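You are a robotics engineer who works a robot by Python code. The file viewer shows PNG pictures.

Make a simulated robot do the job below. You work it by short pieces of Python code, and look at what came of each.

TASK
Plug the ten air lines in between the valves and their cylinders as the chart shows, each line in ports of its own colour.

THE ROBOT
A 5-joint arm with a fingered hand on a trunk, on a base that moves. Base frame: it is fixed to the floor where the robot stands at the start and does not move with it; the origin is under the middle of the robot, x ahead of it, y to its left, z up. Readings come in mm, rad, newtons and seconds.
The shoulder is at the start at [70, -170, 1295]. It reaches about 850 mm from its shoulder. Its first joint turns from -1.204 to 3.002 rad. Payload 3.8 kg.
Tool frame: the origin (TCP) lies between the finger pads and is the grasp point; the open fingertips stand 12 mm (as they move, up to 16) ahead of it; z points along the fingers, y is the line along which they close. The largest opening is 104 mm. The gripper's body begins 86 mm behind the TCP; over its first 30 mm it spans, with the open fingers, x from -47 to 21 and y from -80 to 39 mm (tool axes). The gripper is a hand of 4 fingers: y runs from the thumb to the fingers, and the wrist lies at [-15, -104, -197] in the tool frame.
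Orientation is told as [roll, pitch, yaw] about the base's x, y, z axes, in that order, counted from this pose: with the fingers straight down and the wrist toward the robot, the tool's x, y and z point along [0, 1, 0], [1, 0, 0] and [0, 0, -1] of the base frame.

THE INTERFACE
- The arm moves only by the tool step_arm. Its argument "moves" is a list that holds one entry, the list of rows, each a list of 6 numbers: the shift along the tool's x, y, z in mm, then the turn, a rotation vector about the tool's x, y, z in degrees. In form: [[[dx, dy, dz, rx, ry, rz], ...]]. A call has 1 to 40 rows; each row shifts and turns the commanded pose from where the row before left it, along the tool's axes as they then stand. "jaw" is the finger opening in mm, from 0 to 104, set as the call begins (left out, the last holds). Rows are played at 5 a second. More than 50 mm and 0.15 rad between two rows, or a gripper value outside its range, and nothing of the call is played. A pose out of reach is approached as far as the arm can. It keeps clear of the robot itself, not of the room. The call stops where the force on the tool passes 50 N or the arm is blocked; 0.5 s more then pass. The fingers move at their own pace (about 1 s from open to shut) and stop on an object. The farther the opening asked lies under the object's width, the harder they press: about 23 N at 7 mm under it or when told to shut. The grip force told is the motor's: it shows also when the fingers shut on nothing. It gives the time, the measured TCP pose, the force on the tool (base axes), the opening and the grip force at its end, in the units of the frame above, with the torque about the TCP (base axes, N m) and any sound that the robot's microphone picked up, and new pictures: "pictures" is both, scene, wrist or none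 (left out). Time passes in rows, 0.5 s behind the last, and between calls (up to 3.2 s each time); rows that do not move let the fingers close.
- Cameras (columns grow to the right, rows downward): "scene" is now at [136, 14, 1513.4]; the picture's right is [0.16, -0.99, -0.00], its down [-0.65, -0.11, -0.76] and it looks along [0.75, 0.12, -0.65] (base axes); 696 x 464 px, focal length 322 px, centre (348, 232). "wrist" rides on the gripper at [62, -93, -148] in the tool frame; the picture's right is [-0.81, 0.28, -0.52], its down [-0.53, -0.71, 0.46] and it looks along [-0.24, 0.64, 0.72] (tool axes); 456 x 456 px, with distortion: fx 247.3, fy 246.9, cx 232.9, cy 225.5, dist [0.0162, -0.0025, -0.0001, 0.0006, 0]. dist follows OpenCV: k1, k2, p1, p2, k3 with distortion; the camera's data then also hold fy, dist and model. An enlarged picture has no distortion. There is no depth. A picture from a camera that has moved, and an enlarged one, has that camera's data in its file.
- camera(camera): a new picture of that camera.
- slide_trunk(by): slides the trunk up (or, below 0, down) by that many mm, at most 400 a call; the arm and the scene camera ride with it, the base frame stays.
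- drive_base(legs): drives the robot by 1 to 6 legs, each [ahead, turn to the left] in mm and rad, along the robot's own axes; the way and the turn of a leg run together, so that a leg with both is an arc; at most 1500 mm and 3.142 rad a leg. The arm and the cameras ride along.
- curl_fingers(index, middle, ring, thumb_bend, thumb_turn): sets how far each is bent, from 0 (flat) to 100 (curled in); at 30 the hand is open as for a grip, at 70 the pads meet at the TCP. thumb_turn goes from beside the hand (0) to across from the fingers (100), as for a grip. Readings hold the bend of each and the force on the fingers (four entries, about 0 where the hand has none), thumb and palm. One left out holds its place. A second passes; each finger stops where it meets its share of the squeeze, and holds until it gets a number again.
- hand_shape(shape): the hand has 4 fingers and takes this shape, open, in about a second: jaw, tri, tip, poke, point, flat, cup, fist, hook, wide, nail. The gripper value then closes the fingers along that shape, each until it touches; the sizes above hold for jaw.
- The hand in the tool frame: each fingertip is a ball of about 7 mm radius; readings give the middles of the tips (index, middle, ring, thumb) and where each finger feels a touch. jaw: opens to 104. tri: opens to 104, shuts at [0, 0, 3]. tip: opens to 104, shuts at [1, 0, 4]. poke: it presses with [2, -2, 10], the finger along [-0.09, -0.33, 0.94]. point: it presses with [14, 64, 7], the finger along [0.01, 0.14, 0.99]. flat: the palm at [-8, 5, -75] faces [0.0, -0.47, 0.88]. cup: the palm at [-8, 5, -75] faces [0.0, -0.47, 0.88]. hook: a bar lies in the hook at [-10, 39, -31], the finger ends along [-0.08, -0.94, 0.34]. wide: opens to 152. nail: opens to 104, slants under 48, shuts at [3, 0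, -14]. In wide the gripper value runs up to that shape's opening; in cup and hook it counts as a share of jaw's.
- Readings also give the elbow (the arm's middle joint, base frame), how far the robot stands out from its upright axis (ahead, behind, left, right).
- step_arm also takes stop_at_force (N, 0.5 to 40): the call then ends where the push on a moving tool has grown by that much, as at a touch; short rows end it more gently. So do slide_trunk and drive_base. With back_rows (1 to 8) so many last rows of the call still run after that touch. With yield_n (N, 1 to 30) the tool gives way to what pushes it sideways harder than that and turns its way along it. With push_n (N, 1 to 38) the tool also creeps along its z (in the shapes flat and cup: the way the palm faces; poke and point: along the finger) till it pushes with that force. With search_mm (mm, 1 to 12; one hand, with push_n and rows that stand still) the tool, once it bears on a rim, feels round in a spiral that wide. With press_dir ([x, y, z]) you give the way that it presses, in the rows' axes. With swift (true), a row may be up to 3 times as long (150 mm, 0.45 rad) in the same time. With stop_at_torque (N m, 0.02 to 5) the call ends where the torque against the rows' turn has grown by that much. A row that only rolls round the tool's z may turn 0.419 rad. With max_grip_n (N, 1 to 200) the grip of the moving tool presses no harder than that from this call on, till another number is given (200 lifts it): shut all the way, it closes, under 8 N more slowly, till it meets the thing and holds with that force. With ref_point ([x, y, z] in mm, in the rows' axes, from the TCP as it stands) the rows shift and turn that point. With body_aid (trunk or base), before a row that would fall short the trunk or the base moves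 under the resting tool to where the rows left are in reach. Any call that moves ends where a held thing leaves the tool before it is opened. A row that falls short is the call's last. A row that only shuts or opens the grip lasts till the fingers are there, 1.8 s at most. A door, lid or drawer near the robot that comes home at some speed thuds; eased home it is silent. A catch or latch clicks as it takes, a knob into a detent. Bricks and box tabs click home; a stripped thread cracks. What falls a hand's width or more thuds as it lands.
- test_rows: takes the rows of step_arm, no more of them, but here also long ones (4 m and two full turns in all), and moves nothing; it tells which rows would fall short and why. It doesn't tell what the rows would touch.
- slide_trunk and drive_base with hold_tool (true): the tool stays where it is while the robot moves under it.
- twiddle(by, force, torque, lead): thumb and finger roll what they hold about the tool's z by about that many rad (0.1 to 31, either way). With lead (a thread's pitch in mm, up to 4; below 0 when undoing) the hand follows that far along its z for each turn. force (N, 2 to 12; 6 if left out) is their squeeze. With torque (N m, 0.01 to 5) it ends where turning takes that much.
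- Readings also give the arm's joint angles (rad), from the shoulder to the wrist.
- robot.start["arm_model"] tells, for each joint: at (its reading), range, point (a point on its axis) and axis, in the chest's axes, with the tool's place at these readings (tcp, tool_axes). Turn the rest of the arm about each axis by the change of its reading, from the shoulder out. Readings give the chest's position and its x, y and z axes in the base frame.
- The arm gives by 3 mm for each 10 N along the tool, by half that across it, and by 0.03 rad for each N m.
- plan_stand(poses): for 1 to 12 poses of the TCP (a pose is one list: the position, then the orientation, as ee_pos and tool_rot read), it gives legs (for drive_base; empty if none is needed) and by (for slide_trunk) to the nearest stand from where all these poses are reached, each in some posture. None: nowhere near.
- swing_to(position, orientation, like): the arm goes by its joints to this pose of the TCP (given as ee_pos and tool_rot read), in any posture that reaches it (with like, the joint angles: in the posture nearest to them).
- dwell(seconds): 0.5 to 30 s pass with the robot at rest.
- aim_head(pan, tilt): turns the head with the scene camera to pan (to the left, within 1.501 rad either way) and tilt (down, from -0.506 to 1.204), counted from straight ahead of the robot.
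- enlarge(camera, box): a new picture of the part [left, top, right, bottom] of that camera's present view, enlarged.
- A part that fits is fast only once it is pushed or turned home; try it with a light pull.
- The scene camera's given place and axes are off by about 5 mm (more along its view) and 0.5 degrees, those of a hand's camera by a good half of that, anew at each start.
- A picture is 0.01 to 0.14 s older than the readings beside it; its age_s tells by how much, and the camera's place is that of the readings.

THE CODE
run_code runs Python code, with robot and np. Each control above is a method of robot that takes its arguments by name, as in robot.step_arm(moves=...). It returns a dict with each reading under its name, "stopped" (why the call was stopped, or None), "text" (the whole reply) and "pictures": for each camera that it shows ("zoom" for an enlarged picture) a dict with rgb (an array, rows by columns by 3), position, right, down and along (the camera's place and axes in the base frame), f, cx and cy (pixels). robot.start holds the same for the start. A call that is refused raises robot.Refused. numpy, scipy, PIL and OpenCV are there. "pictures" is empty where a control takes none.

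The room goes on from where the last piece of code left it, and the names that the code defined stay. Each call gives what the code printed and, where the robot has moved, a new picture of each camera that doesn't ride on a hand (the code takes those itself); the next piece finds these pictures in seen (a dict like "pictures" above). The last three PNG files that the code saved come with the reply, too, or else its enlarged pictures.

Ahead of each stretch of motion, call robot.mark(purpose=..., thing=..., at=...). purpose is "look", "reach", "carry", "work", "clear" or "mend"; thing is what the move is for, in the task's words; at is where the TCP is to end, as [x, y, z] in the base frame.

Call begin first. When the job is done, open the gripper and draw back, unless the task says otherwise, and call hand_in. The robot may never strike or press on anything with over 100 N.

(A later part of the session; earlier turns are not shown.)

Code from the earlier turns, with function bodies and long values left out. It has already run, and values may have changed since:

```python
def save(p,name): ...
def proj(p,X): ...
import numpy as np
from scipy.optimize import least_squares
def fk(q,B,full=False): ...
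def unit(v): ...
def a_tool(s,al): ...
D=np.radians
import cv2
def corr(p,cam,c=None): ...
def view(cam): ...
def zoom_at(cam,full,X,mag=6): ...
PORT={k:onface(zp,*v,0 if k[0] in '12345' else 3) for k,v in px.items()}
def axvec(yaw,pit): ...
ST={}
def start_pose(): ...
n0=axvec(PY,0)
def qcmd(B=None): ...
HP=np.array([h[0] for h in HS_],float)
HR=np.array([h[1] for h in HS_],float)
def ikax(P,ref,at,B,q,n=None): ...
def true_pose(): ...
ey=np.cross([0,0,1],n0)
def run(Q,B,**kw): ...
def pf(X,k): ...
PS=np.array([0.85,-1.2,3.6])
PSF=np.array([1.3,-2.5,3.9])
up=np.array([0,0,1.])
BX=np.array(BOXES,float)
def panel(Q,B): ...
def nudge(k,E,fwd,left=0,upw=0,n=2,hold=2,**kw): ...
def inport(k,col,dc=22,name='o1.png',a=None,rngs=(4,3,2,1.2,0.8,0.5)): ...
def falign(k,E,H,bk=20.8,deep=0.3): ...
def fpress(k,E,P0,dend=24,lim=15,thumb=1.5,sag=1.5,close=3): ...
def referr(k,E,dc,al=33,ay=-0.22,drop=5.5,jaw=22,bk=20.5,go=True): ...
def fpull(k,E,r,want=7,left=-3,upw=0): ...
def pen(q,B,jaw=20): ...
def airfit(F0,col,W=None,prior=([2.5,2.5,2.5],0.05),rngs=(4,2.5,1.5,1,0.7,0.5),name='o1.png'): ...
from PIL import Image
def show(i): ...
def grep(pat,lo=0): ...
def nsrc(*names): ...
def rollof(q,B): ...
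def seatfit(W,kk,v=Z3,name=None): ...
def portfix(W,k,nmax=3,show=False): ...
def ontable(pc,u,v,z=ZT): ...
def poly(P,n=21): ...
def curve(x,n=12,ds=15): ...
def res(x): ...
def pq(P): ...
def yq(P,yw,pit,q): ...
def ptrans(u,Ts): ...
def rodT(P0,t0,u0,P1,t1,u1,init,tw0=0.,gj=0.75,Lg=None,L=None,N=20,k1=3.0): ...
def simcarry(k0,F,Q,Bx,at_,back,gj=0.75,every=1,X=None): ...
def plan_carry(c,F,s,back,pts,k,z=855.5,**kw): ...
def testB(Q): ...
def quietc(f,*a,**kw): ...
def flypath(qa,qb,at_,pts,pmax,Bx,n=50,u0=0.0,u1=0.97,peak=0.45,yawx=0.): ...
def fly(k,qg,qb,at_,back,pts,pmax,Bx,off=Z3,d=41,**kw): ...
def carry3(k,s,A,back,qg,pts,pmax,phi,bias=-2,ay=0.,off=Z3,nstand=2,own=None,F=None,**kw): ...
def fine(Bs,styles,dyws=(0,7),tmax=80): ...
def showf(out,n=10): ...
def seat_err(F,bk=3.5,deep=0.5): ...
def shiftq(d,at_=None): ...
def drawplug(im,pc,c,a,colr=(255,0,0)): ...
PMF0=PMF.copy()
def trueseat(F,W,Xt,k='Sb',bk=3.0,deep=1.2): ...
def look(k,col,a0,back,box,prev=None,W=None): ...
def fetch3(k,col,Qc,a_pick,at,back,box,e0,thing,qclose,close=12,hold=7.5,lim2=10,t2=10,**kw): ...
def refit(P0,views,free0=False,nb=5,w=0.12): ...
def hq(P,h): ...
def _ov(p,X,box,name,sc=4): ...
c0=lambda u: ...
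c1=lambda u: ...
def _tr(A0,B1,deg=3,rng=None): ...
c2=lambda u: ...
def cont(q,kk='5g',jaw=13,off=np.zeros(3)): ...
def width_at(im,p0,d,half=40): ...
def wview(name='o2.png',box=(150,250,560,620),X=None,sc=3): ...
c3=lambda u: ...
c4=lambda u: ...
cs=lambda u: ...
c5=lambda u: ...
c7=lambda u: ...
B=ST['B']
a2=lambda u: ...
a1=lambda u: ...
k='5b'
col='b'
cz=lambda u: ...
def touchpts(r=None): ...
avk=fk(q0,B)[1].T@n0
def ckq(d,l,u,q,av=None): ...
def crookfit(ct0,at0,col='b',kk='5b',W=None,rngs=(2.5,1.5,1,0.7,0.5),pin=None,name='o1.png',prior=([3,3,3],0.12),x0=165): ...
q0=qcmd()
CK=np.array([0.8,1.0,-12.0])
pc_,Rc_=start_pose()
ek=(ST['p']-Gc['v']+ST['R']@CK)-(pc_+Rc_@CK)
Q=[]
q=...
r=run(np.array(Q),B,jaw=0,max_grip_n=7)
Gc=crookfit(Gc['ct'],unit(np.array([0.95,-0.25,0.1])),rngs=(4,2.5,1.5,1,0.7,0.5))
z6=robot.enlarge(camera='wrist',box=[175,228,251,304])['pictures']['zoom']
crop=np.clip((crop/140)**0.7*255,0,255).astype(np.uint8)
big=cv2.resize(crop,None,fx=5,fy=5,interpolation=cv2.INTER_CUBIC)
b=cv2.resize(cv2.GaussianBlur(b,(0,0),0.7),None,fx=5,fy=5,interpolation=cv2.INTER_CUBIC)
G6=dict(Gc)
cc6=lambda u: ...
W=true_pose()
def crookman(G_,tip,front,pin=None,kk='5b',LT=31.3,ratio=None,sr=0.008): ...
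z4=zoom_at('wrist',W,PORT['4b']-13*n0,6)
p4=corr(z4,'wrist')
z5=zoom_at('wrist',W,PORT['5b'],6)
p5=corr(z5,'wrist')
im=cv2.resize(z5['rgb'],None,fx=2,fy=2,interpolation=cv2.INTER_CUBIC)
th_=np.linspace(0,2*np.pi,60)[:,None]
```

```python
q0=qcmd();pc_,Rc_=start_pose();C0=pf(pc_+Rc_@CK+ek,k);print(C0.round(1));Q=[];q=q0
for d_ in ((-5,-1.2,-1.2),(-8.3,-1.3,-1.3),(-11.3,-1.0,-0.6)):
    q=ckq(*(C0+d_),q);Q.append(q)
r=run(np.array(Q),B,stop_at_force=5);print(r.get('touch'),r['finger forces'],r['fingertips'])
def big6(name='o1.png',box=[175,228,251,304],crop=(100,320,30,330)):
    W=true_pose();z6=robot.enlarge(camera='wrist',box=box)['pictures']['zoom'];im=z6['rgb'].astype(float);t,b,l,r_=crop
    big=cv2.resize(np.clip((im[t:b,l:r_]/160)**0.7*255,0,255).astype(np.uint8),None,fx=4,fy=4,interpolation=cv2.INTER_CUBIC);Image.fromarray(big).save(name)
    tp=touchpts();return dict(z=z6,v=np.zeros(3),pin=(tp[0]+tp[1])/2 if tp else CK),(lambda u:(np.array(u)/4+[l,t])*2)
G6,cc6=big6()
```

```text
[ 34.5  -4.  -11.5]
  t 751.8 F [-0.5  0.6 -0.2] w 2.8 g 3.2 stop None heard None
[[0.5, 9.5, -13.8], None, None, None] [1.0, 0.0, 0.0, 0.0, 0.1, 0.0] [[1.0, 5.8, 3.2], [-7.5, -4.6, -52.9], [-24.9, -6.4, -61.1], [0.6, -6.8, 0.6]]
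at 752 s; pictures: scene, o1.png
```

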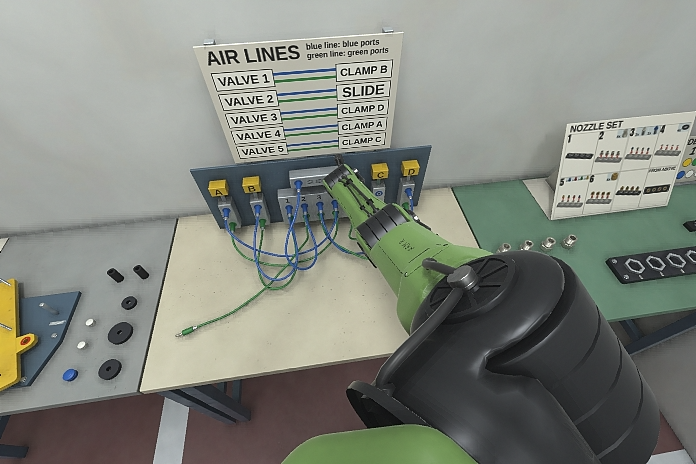

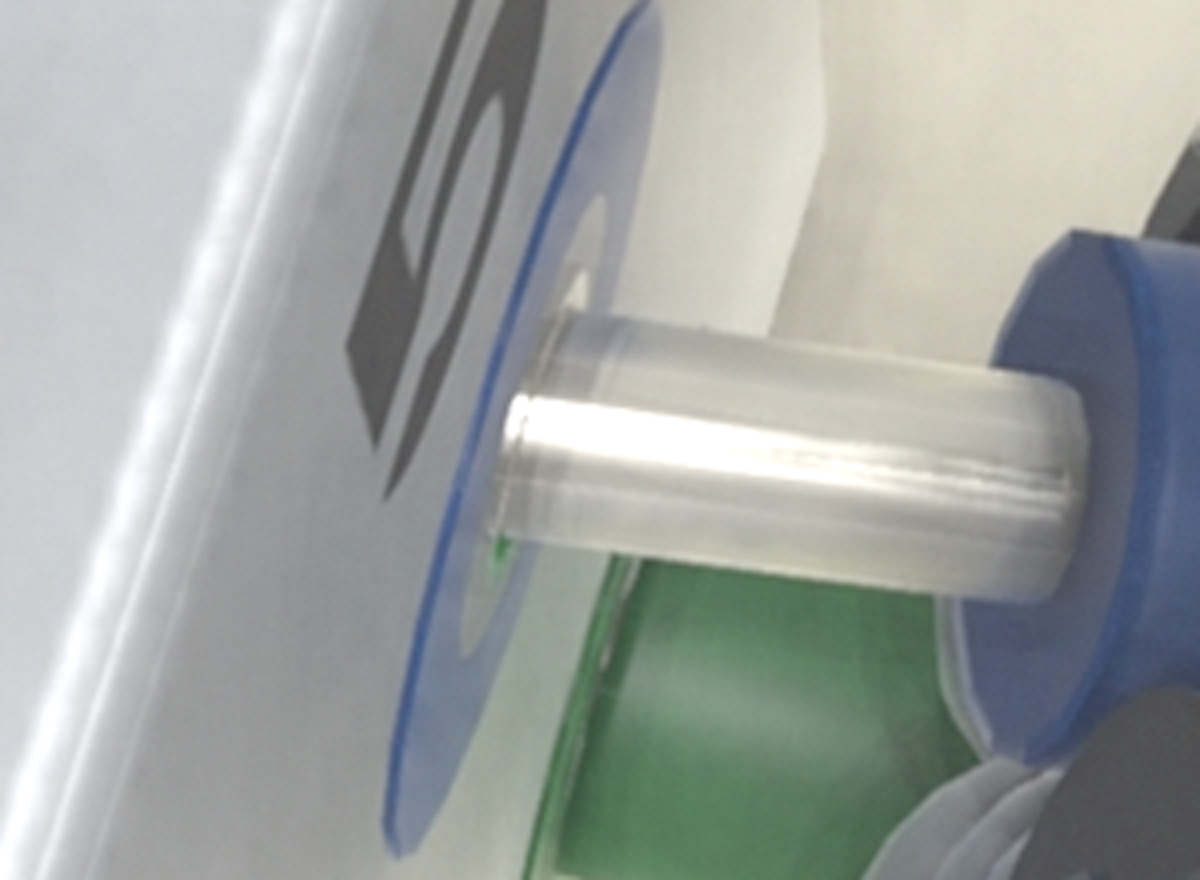

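```python
q0=qcmd();pc_,Rc_=start_pose();C0=pf(pc_+Rc_@CK+ek,k);Q=[];q=q0
for d_ in ((0,1.5,3.8),(0,3.0,7.2),(-0.4,4.4,10),(-1.4,5.4,12.2),(-3.2,5.6,12.6),(-5,5.6,12.6)):
    q=ckq(*(C0+d_),q);Q.append(q)
print(panel(Q,B).round(),pen(Q[-1],B,3))
r=run(np.array(Q),B,stop_at_force=7);print(r.get('touch'),r['finger forces'],r['fingertips'])
G6,cc6=big6()
```

```text
[7. 7. 7. 6. 4. 2.] {}
  t 753.7 F [-1.9 -0.9 -2.4] w 3.6 g 6.8 stop None heard None
[[2.1, 10.2, -13.6], None, None, None] [1.3, 0.0, 0.0, 0.0, 0.0, 0.0] [[2.2, 6.6, 2.7], [-7.4, -1.1, -58.2], [-24.7, -4.3, -64.5], [-0.4, -5.5, 1.6]]
at 754 s; pictures: scene, o1.png
```

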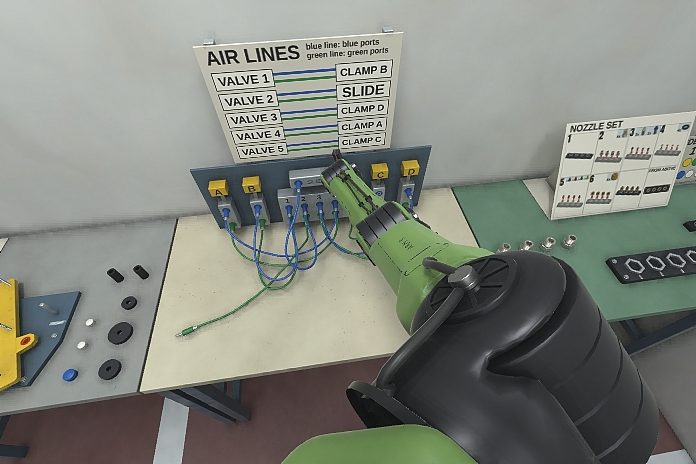

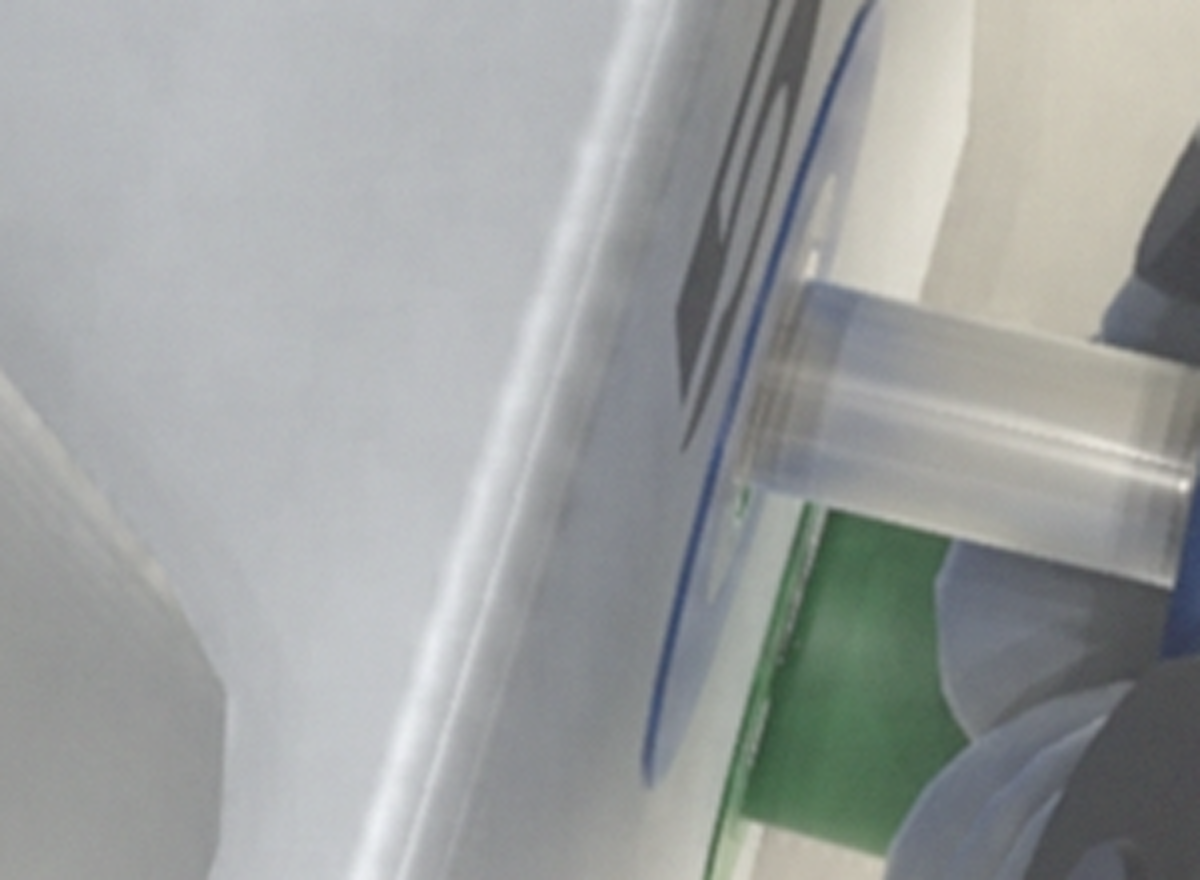

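```python
pc=corr(G6['z'],'wrist');W=true_pose()
def pinvis(G6,mouth,front): 
    pc=corr(G6['z'],'wrist');dep=(PORT[k]-6*n0-pc['position'])@pc['along'];return np.linalg.norm(np.array(front)-mouth)/2*dep/pc['f']
print('visible',pinvis(G6,cc6((775,385)),cc6((1195,480))),'crook',pf(ST['p']+ST['R']@CK,k).round(1),'tips',[pf(ST['p']+ST['R']@np.array(t_),k).round(1) for t_ in np.array(ST['r']['fingertips'])[[0,3]]])
q0=qcmd();pc_,Rc_=start_pose();C0=pf(pc_+Rc_@CK+ek,k);Q=[q0];q=q0
for d_ in ((-1,0.2,-0.5),(-2,0.2,-1.0),(-3,0,-0.6)):
    q=ckq(*(C0+d_),q);Q.append(q)
r=run(np.array(Q),B,max_grip_n=15,stop_at_force=6);print(r.get('touch'),r['finger forces'],r['fingertips'])
G6,cc6=big6(box=[190,228,266,304])
```

```text
visible 11.919920174500982 crook [19.3  0.2 -1.3] tips [array([ 12.5,  -0.4, -15.6]), array([ 14.6,  10.9, -11. ])]
  t 754.9 F [-4.1 -0.2 -1.8] w 3.4 g 14.9 stop None heard None
[[1.3, 8.9, -13.6], None, None, None] [3.4, 0.0, 0.0, 0.0, 0.1, 0.1] [[2.8, 4.7, 3.2], [-7.5, -2.3, -58.3], [-24.9, -4.6, -65.4], [-1.6, -4.5, 1.6]]
at 755 s; pictures: scene, o1.png
```

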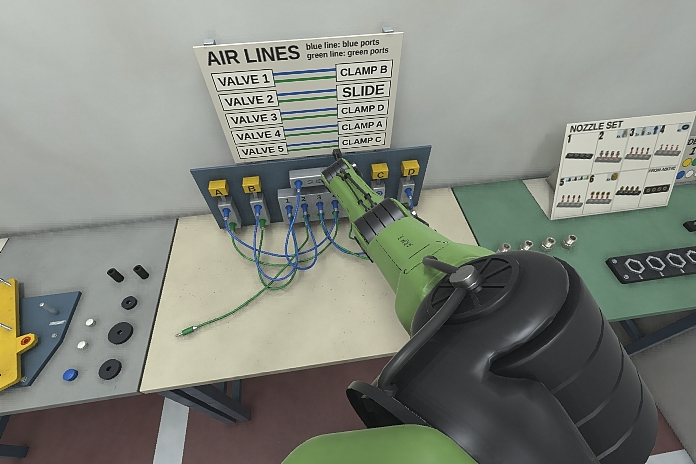

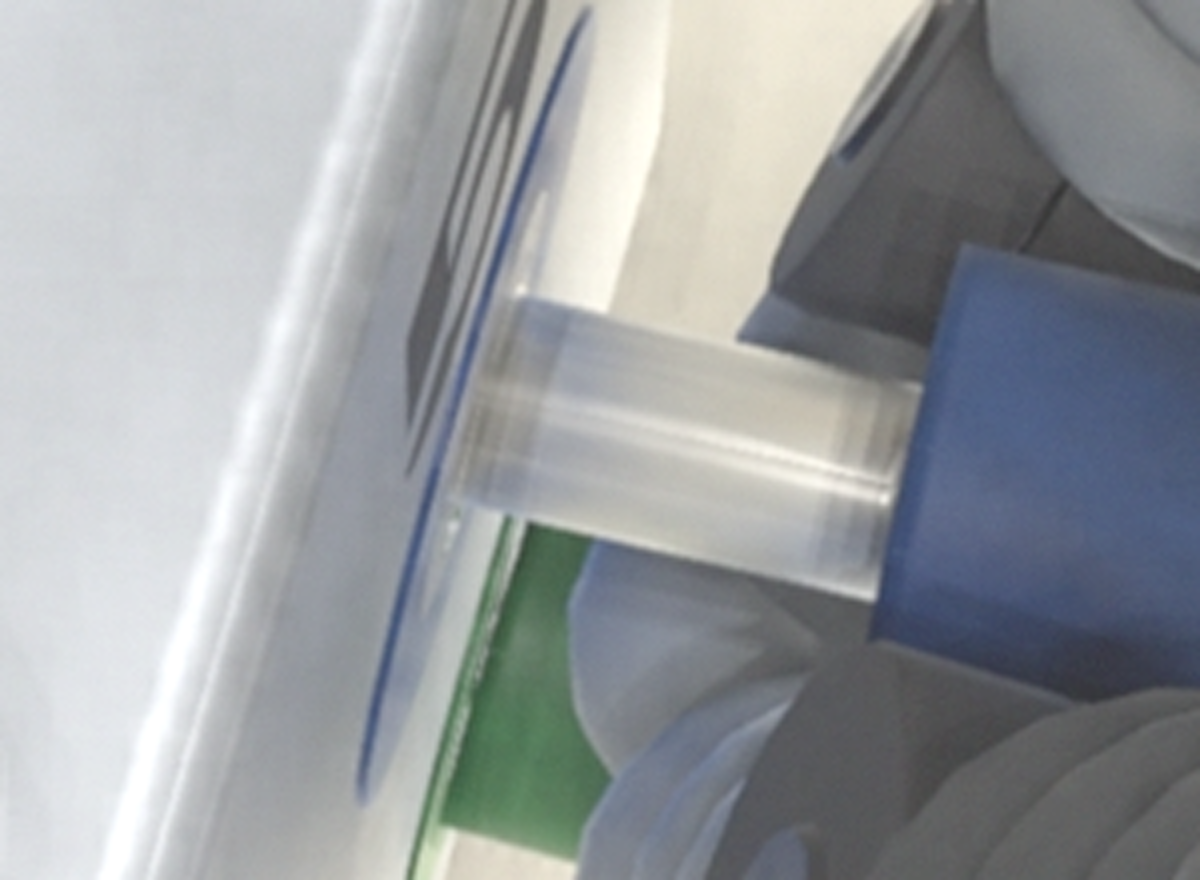

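```python
q0=qcmd();pc_,Rc_=start_pose();C0=pf(pc_+Rc_@CK+ek,k);Q=[];q=q0
for d_ in ((0,0.8,1.6),(-0.4,1.5,3.2),(-0.8,1.5,3.2)):
    q=ckq(*(C0+d_),q);Q.append(q)
r=run(np.array(Q),B,stop_at_force=6);print(r.get('touch'),r['finger forces'],r['fingertips'])
G6,cc6=big6(box=[190,228,266,304]);print('crook',pf(ST['p']+ST['R']@CK,k).round(1),'tips',[pf(ST['p']+ST['R']@np.array(t_),k).round(1) for t_ in np.array(ST['r']['fingertips'])[[0,3]]])
```

```text
t 755.7 F [-4.5 -1.8 -5.8] w 3.3 g 15.2 stop None heard None
[[2.5, 10.4, -12.9], None, None, None] [4.0, 0.0, 0.0, 0.0, 0.0, 0.0] [[2.8, 4.7, 3.2], [-7.5, -2.3, -58.3], [-25.5, -4.2, -64.2], [-1.6, -4.5, 1.6]]
crook [16.5  1.1  0.3] tips [array([  8.9,   2.2, -13.5]), array([ 13. ,  11.1, -10.1])]
at 756 s; pictures: scene, o1.png
```

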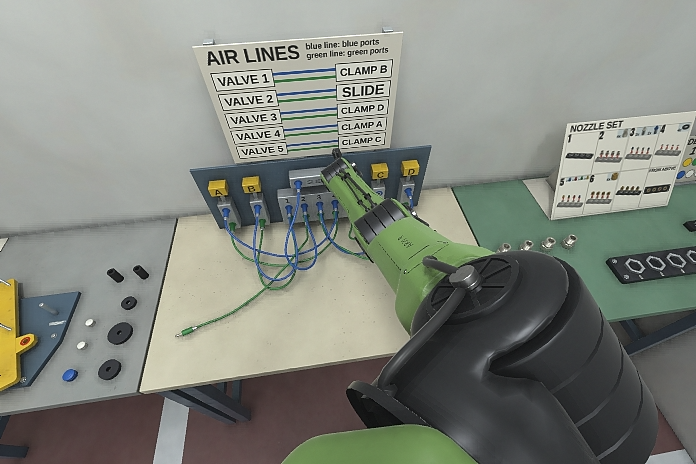

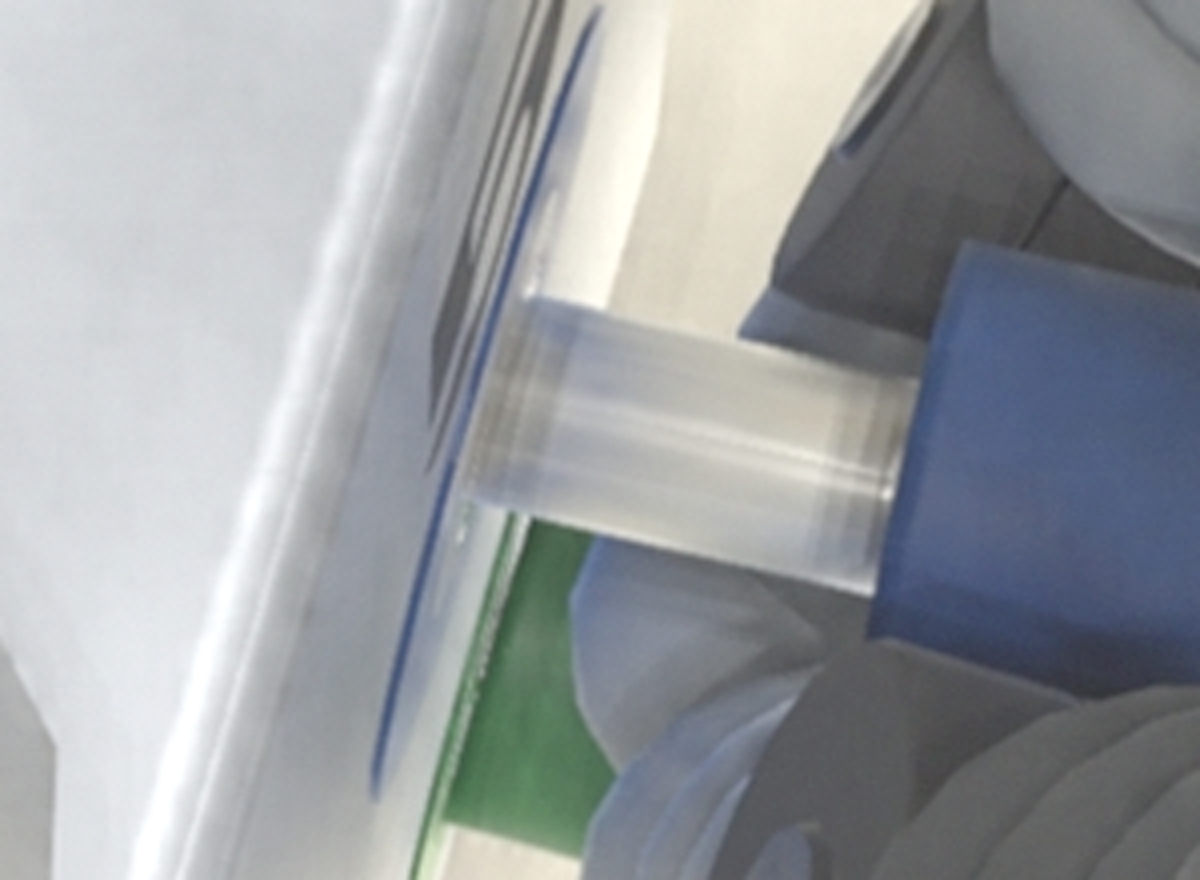

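```python
q0=qcmd();pc_,Rc_=start_pose();C0=pf(pc_+Rc_@CK+ek,k);Q=[];q=q0
for d_ in ((0,-1.0,-2.2),(0,-1.8,-4.0),(-0.2,-2.0,-5.2),(-0.4,-2.2,-6.2)):
    q=ckq(*(C0+d_),q);Q.append(q)
r=run(np.array(Q),B);print(r.get('touch'),r['finger forces'],r['fingertips'])
G6,cc6=big6(box=[190,228,266,304]);print('crook',pf(ST['p']+ST['R']@CK,k).round(1),'tips',[pf(ST['p']+ST['R']@np.array(t_),k).round(1) for t_ in np.array(ST['r']['fingertips'])[[0,3]]])
```

```text
t 756.9 F [-4.3 -0.8 -2. ] w 3.3 g 15.0 stop None heard None
[[1.4, 9.6, -12.4], None, None, None] [3.3, 0.1, 0.0, 0.1, 0.0, 0.0] [[2.8, 4.7, 3.2], [-7.5, -2.3, -58.3], [-25.5, -4.2, -64.2], [-1.6, -4.5, 1.6]]
crook [14.6 -0.2 -2. ] tips [array([  7. ,   1.1, -15.7]), array([ 11.1,   9.9, -12.3])]
at 757 s; pictures: scene, o1.png
```

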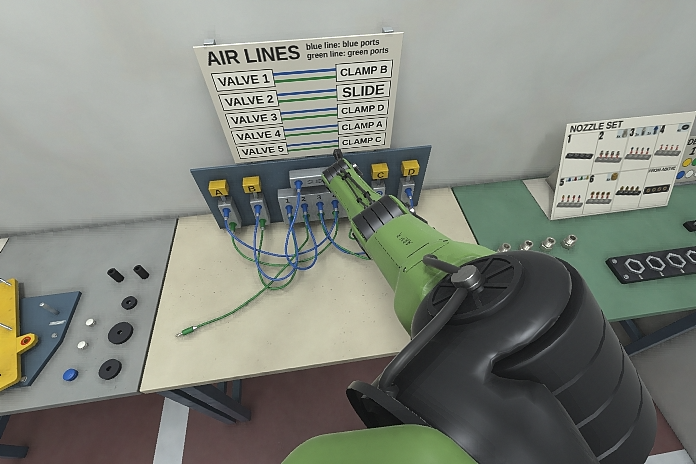

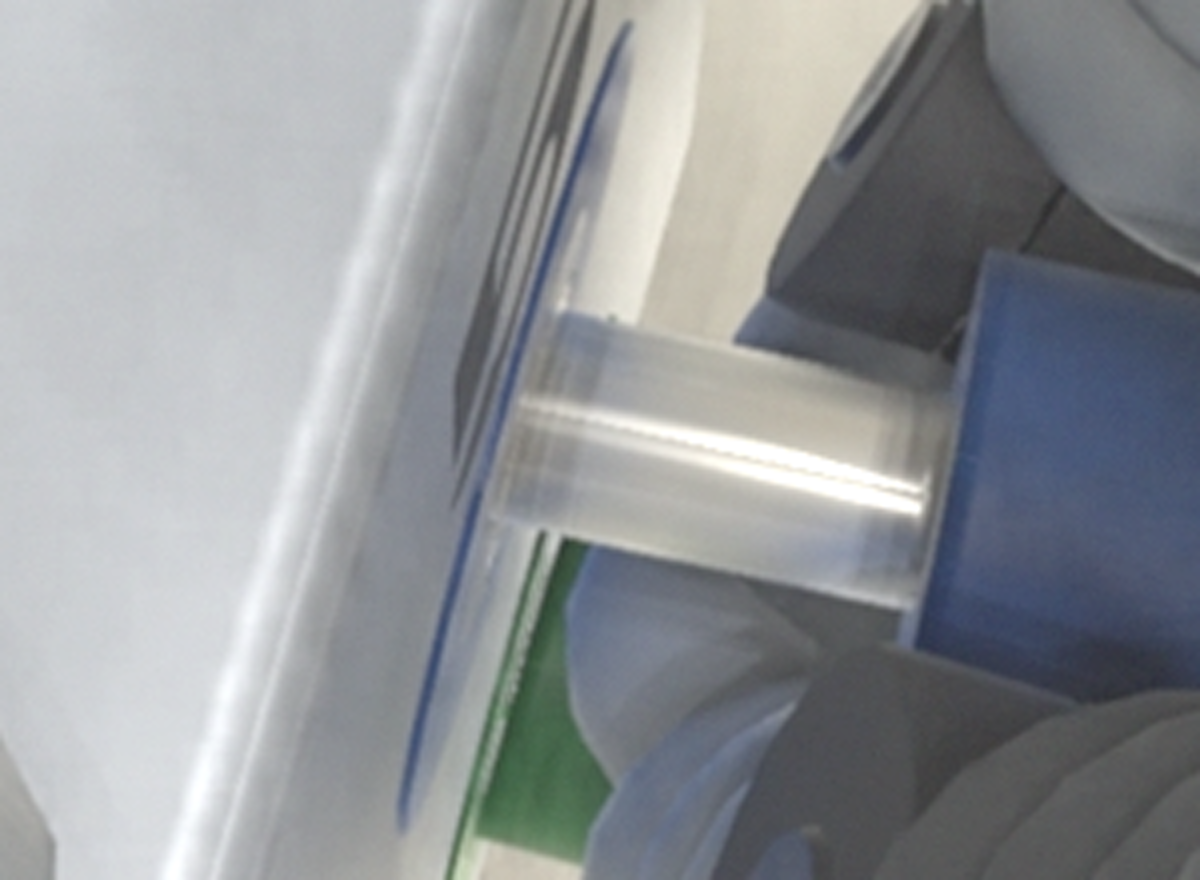

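```python
def panelparts(q,B=None):
    B=ST['B'] if B is None else B;p,R=fk(q,B);X=pf(p+HP@R.T,'3g');X[:,2]+=PORT['3g'][2];d=np.maximum(BX[None,:,:,0]-X[:,None],X[:,None]-BX[None,:,:,1])
    s_=np.linalg.norm(np.clip(d,0,None),axis=2)+np.minimum(d.max(2),0);return (s_.min(1)-HR).round().astype(int).tolist(),s_.argmin(1).tolist()
print(BX.round().astype(int).tolist());q0=qcmd();pc_,Rc_=start_pose();print(avk.round(2),panelparts(q0),ST['r']['torque'],ST['r']['bend'])
for al in (20,17,14,11):
    a_=unit(a_tool(1,D(al))+[0,-0.12,0]);q=ikax(pc_+Rc_@CK,CK,a_,B,q0,n0);print(al,q.round(2),panelparts(q)[0],pf(fk(q,B)[0]+fk(q,B)[1]@np.array([62,-93,-148]),k).round())
r=robot.camera(camera='wrist');Image.fromarray(r['pictures']['wrist']['rgb']).resize((912,912),Image.LANCZOS).save('o1.png')
z=robot.enlarge(camera='scene',box=[290,130,410,210])['pictures']['zoom'];Image.fromarray(z['rgb']).resize((1044,696),Image.LANCZOS).save('o2.png')
```

```text
[[[-36, 0], [-116, 116], [884, 992]], [[-36, 0], [-125, 82], [1029, 1067]], [[-80, -33], [-330, 330], [850, 1100]], [[-200, -42], [-300, 300], [1090, 1500]], [[-36, 0], [-289, -251], [884, 1014]], [[-38, 2], [-291, -249], [1030, 1070]], [[-36, 0], [-199, -161], [884, 1014]], [[-38, 2], [-201, -159], [1030, 1070]], [[-36, 0], [161, 199], [884, 1014]], [[-38, 2], [159, 201], [1030, 1070]], [[-36, 0], [251, 289], [884, 1014]], [[-38, 2], [249, 291], [1030, 1070]]]
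[ 0.92 -0.06  0.4 ] ([1, -2, 5, 17, 21, 38, 38, 22, 58, 24, 4, 14, 22, 30, 40, 67], [0, 0, 0, 0, 0, 0, 0, 6, 0, 1, 0, 0, 1, 3, 1, 1]) [0.03, -0.06, 0.01] [71.0, 100.0, 100.0, 72.0, 100.0]
20 [ 0.86  0.5   0.17 -0.95  2.15] [3, -2, 7, 17, 22, 39, 38, 22, 57, 21, 4, 13, 17, 20, 35, 63] [ -3.  20. 173.]
17 [ 0.86  0.5   0.18 -0.95  2.11] [3, -1, 6, 16, 21, 39, 38, 20, 56, 20, 4, 13, 17, 20, 35, 63] [ -3.  22. 172.]
14 [ 0.85  0.51  0.19 -0.95  2.08] [2, 0, 5, 15, 20, 38, 38, 19, 55, 19, 5, 14, 17, 20, 35, 63] [ -3.  25. 172.]
11 [ 0.84  0.51  0.21 -0.96  2.05] [2, 1, 5, 14, 20, 38, 38, 17, 54, 18, 6, 14, 17, 20, 34, 63] [ -3.  27. 171.]
at 757 s; pictures: o1.png, o2.png
```

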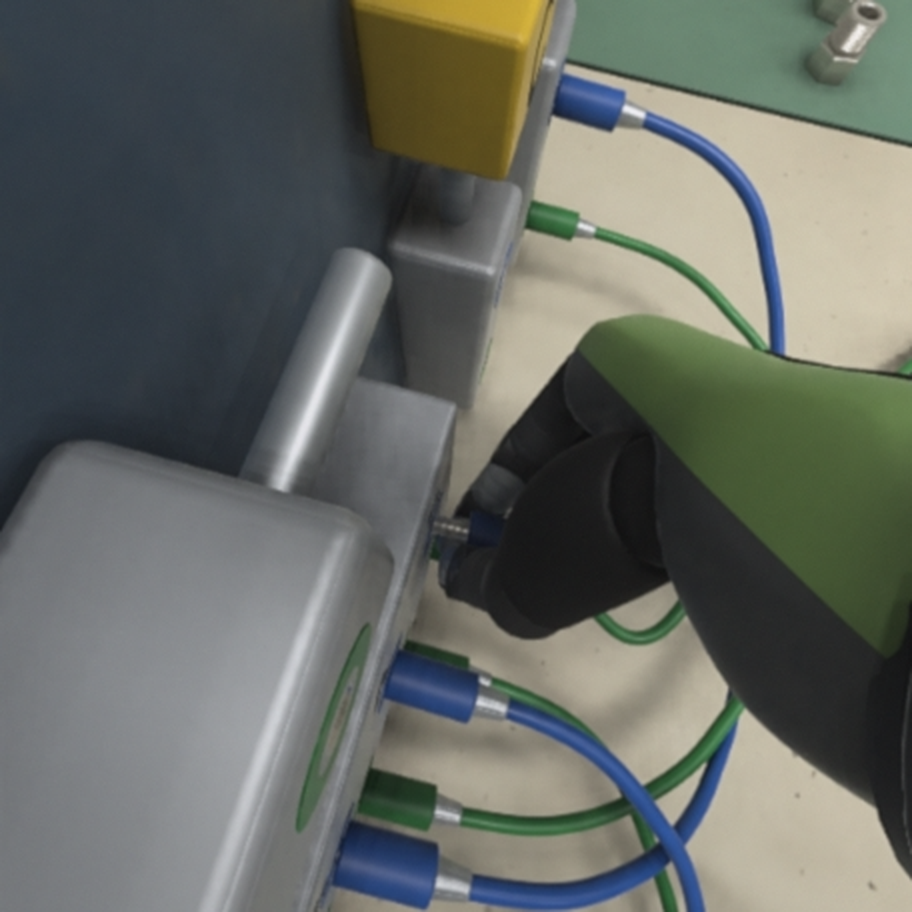

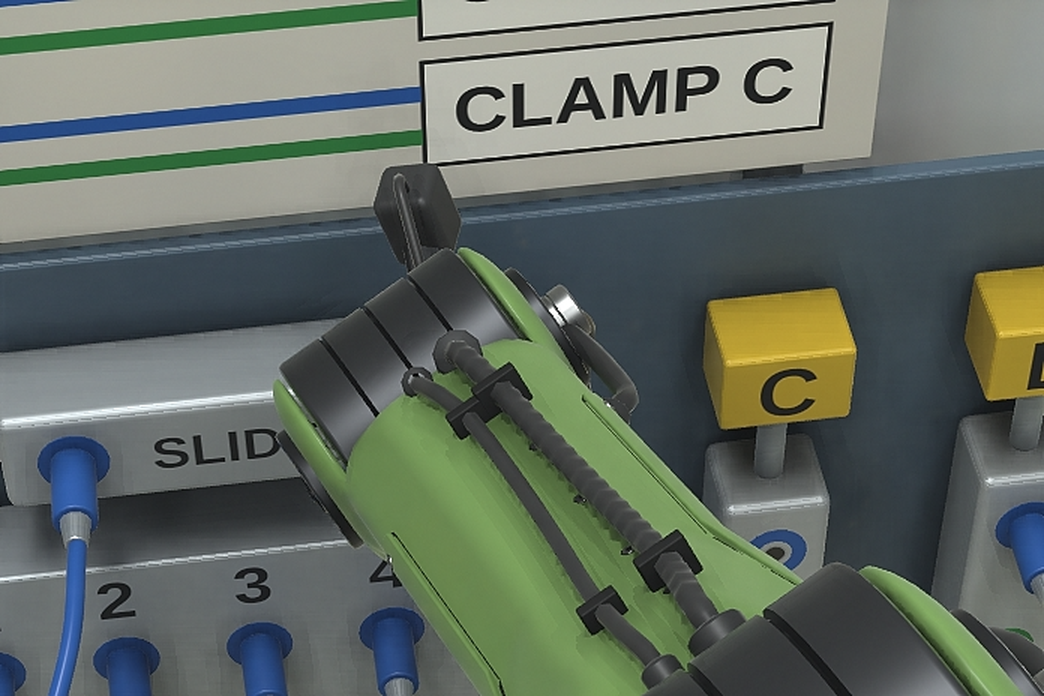

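```python
q0=qcmd();pc_,Rc_=start_pose();C0=pf(pc_+Rc_@CK+ek,k)
q1=ckq(*(C0+[0.6,0.6,4.0]),q0);q2=ckq(*(C0+[2.5,0.6,6.5]),q1);q3=ckq(*(C0+[3.5,0.6,7.5]),q2)
robot.mark(purpose='work',thing='set the fingers behind the plug for the final press',at=fk(q3,B)[0].round().tolist())
r=run(np.array([q1]),B);r=run(np.array([q2,q3]),B,jaw=10);print(r.get('touch'),r['finger forces'],r['fingertips'])
G6,cc6=big6(box=[190,228,266,304]);print('crook',pf(ST['p']+ST['R']@CK,k).round(1),'tips',[pf(ST['p']+ST['R']@np.array(t_),k).round(1) for t_ in np.array(ST['r']['fingertips'])[[0,3]]])
```

```text
t 757.4 F [-3.5 -1.1 -5.7] w 2.9 g 15.1 stop None heard None
  t 758.8 F [ 0.   0.4 -0.3] w 9.6 g 0.1 stop None heard None
[[1.6, 10.3, -3.5], None, None, None] [0.6, 0.0, 0.0, 0.1, 0.1, 0.1] [[0.8, 13.1, 5.3], [-9.2, -3.5, -46.5], [-25.5, -6.1, -54.3], [-0.4, -13.4, 3.6]]
crook [18.2  0.7  3.7] tips [array([ 12.1,  -4.9, -15.7]), array([12.2, 19.3, -4.8])]
at 759 s; pictures: scene, o1.png
```

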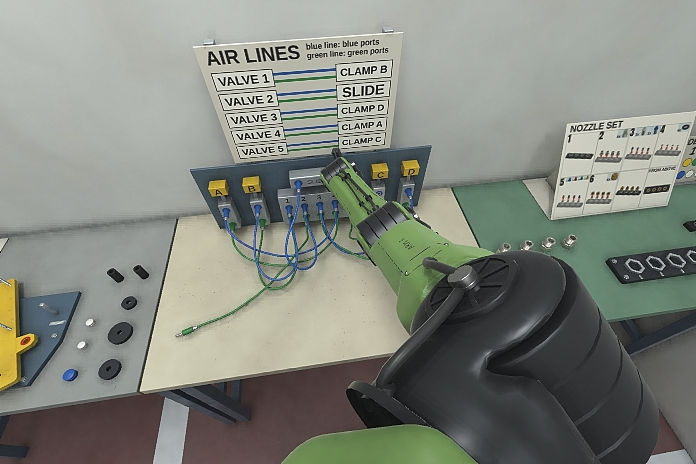

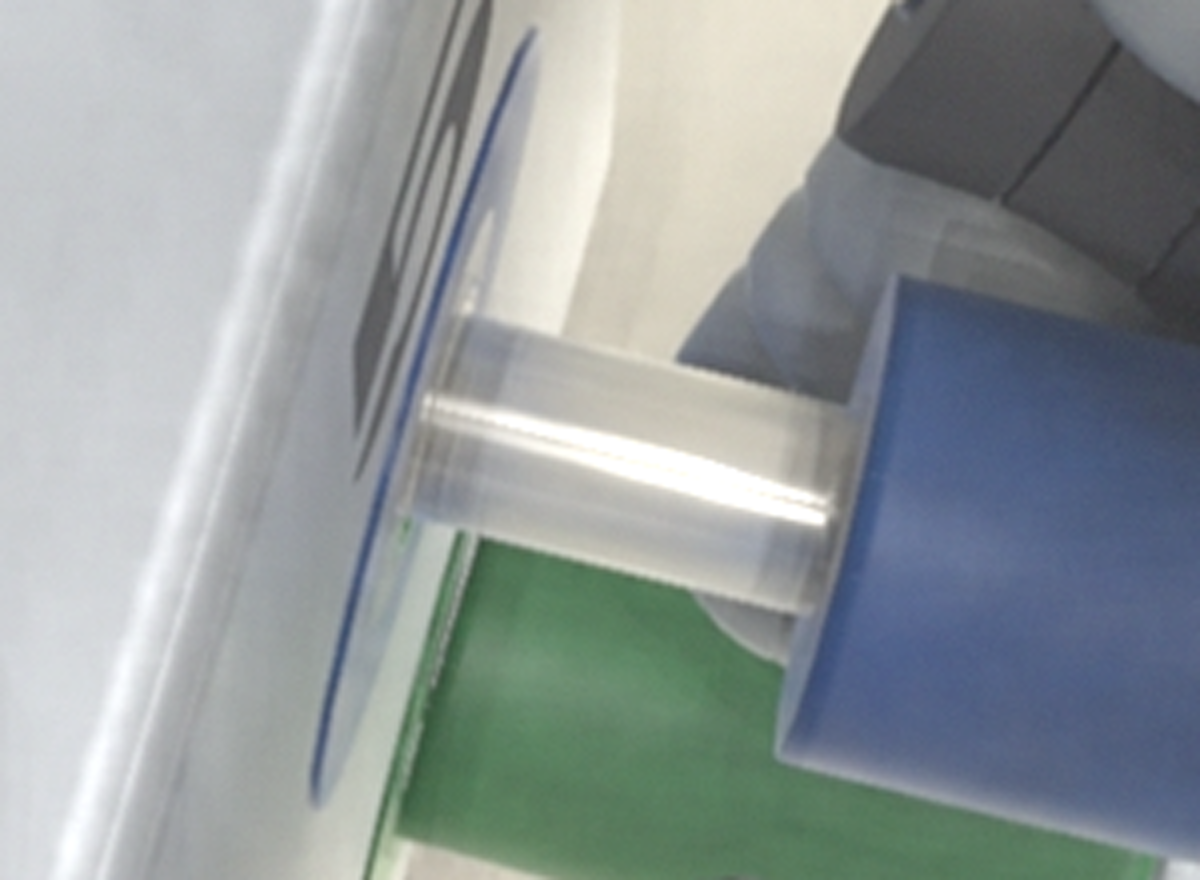

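```python
PMF=PMF0.copy();pc_,Rc_=start_pose();e=(ST['p']+ST['R']@PS)-(pc_+Rc_@PS);print(e.round(1),PSF)
E=dict(B=B,q=qcmd(),o=-np.array([0.0,2.0,-0.8])-2.0*ey);dc=24.1
r=referr(k,E,dc,al=33,ay=-0.2,drop=4.5)
H=inport(k,col,dc,a=unit(n0+0.1*up+0.05*ey))
```

```text
[-0.6  2.2 -2.3] [ 1.3 -2.5  3.9]
    [ 2.  9. 21. 33. 18.] (26, 30) (24, 36) margins 0.47 0.50 [ 0.4   0.51  0.98 -1.3   2.53] miss 0.0
  t 760.1 F [-0.2 -0.2 -0.2] w 21.2 g 0.1 stop None heard None
n [104] centre [24.5 -0.5 -3.3] tip [-6.2  0.9  0.7] dir 2.6 7.5 last shift -0.2 pinch [46.6 -3.8 -5. ] e [-1.2  1.2 -0.8]
at 760 s; pictures: scene, o1.png
```

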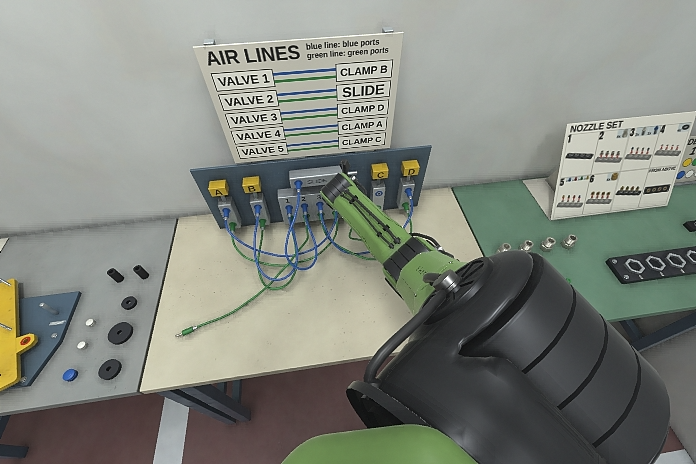

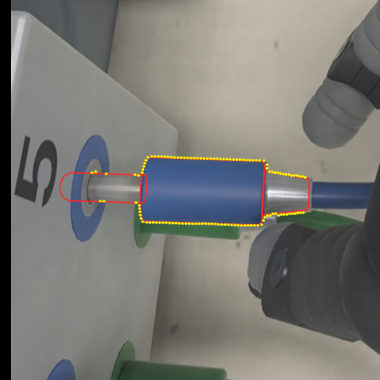

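```python
P0=falign(k,E,H);print(P0.round(1))
r=fpress(k,E,P0,dend=22,lim=11,thumb=3.8,sag=0.5)
if r.get('heard')=='snap': r=fpull(k,E,r,left=-3.3,upw=-1.5)
save(view('wrist'),'w.png')
```

```text
t 761.6 F [ 0.1 -0.4  0.5] w 21.2 g 0.0 stop None heard None
[45.1 -1.4 -6.1]
  t 765.4 F [-18.1  -3.2  -4.9] w 0.2 g 11.2 stop None heard None
   pinch [32.6  1.6 -2.3] [18.4, 0.0, 0.1, 0.0, 8.9, 0.1] [0.3, 6.0, 4.5] [-4.8, -8.2, 1.4] margin 0.51 axial 18.3 side(left,up) -2.1 -4.9 | moment at hole (left,up) -145 -3 | as side force on the tool 0.1 -3.7
at 765 s; pictures: scene, w.png
```

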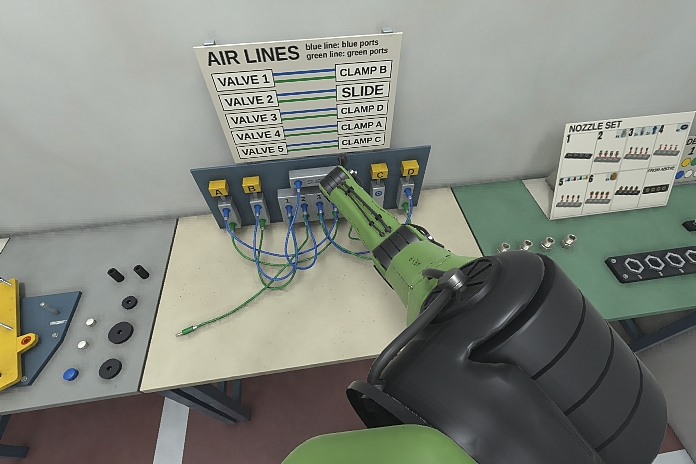

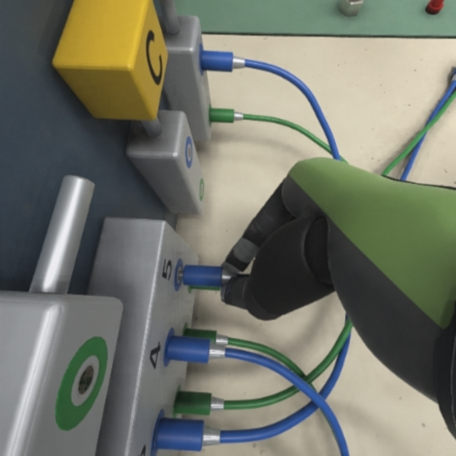

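```python
nsrc('nudge')
r=nudge(k,E,2.5,-0.6,-2.6)
if r.get('heard')=='snap': r=fpull(k,E,r,left=-2.7,upw=0.5)
z=robot.enlarge(camera='wrist',box=[160,230,260,330])['pictures']['zoom']
```

```text
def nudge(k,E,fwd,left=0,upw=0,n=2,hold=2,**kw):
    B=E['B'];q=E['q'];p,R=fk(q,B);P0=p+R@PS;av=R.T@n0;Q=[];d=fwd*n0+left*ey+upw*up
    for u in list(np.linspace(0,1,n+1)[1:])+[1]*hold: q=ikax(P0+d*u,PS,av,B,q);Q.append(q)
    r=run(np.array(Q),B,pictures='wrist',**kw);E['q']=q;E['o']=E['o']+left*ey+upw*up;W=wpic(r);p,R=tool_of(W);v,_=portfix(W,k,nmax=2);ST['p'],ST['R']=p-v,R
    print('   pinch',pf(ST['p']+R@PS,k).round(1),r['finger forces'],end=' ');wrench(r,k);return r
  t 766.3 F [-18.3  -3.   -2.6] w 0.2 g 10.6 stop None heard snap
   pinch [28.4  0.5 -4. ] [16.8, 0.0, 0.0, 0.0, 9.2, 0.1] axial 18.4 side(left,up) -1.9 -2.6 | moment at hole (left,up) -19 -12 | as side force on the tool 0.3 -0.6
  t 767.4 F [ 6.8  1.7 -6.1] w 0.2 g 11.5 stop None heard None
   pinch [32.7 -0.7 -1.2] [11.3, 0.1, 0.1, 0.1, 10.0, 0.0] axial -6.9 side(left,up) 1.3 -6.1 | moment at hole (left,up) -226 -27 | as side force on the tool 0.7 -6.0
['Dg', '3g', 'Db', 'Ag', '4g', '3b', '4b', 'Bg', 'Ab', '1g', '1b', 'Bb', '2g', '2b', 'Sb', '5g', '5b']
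at 767 s; pictures: scene, 2191_zoom.png
```

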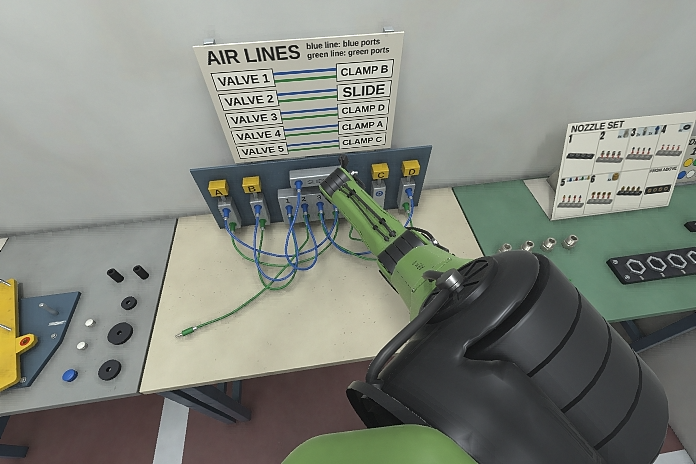

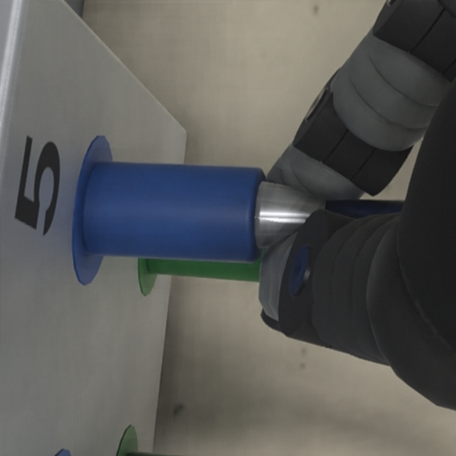

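```python
nsrc('transit','transit2','lhover','hover','lower')
W=view('wrist');Image.fromarray(W['rgb']).resize((912,912),Image.LANCZOS).save('o1.png')
```

```text
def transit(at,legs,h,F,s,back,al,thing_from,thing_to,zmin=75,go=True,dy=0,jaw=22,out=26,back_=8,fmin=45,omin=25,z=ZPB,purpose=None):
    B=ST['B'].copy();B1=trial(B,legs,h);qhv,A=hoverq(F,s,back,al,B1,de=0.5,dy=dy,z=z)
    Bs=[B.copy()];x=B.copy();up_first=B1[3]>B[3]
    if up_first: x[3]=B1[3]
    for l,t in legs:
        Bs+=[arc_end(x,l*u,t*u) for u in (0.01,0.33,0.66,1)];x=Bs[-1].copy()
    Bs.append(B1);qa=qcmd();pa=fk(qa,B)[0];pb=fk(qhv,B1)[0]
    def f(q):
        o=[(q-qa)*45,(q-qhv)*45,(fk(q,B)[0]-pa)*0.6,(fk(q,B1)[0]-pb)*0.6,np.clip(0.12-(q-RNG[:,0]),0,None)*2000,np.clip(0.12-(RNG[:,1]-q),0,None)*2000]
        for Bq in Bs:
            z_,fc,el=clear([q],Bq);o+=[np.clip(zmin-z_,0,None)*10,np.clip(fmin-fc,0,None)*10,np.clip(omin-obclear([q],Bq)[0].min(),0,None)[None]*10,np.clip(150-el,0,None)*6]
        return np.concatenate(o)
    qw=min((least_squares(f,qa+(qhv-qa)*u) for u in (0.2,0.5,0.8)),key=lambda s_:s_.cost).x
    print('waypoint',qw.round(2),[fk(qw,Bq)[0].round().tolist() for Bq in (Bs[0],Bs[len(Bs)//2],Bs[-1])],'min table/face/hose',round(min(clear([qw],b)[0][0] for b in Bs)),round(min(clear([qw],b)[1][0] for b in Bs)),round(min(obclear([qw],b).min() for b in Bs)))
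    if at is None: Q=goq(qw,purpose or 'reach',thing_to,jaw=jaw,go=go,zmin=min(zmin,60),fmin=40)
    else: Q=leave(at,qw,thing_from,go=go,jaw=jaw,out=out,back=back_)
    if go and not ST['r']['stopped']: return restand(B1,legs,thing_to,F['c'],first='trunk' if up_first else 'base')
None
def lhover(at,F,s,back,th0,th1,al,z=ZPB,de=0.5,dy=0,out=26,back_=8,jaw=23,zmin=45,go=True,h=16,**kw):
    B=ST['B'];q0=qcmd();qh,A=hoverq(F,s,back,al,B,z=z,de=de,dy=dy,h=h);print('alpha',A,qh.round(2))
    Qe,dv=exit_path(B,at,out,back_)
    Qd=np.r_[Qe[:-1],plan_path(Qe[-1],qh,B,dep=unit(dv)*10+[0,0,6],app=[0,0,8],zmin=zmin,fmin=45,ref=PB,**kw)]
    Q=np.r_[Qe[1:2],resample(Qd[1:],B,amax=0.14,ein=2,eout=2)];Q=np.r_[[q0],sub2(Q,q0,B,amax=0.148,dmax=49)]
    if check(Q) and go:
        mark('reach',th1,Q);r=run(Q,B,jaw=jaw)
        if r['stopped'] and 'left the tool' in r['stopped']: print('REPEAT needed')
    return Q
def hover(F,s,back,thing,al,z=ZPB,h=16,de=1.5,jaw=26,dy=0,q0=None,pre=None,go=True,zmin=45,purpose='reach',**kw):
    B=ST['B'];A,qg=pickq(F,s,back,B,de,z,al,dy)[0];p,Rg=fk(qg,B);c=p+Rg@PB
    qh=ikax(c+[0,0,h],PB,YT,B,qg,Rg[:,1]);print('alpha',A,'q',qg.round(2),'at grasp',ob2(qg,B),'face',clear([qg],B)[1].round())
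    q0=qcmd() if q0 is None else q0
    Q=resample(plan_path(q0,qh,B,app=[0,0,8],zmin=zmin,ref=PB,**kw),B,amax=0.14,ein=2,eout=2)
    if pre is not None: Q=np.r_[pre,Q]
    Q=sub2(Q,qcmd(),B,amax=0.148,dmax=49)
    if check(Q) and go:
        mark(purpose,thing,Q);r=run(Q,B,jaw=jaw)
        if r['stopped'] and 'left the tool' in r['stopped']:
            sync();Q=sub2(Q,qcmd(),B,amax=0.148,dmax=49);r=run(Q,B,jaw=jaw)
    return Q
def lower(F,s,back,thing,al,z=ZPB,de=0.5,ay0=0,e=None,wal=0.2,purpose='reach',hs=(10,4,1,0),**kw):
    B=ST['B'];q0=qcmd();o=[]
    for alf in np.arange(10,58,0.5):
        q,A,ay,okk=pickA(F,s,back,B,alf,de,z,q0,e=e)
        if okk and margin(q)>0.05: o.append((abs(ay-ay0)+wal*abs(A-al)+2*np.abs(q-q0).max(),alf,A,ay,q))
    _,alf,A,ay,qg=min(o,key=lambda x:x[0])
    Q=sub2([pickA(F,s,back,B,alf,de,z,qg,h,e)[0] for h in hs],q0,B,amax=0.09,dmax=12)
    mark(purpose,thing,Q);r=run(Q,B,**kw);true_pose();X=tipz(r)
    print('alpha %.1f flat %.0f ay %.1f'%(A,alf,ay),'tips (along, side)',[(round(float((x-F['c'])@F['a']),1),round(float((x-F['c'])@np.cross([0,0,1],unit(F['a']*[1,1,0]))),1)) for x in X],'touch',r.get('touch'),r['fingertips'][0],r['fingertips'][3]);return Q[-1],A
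at 767 s; pictures: o1.png
```

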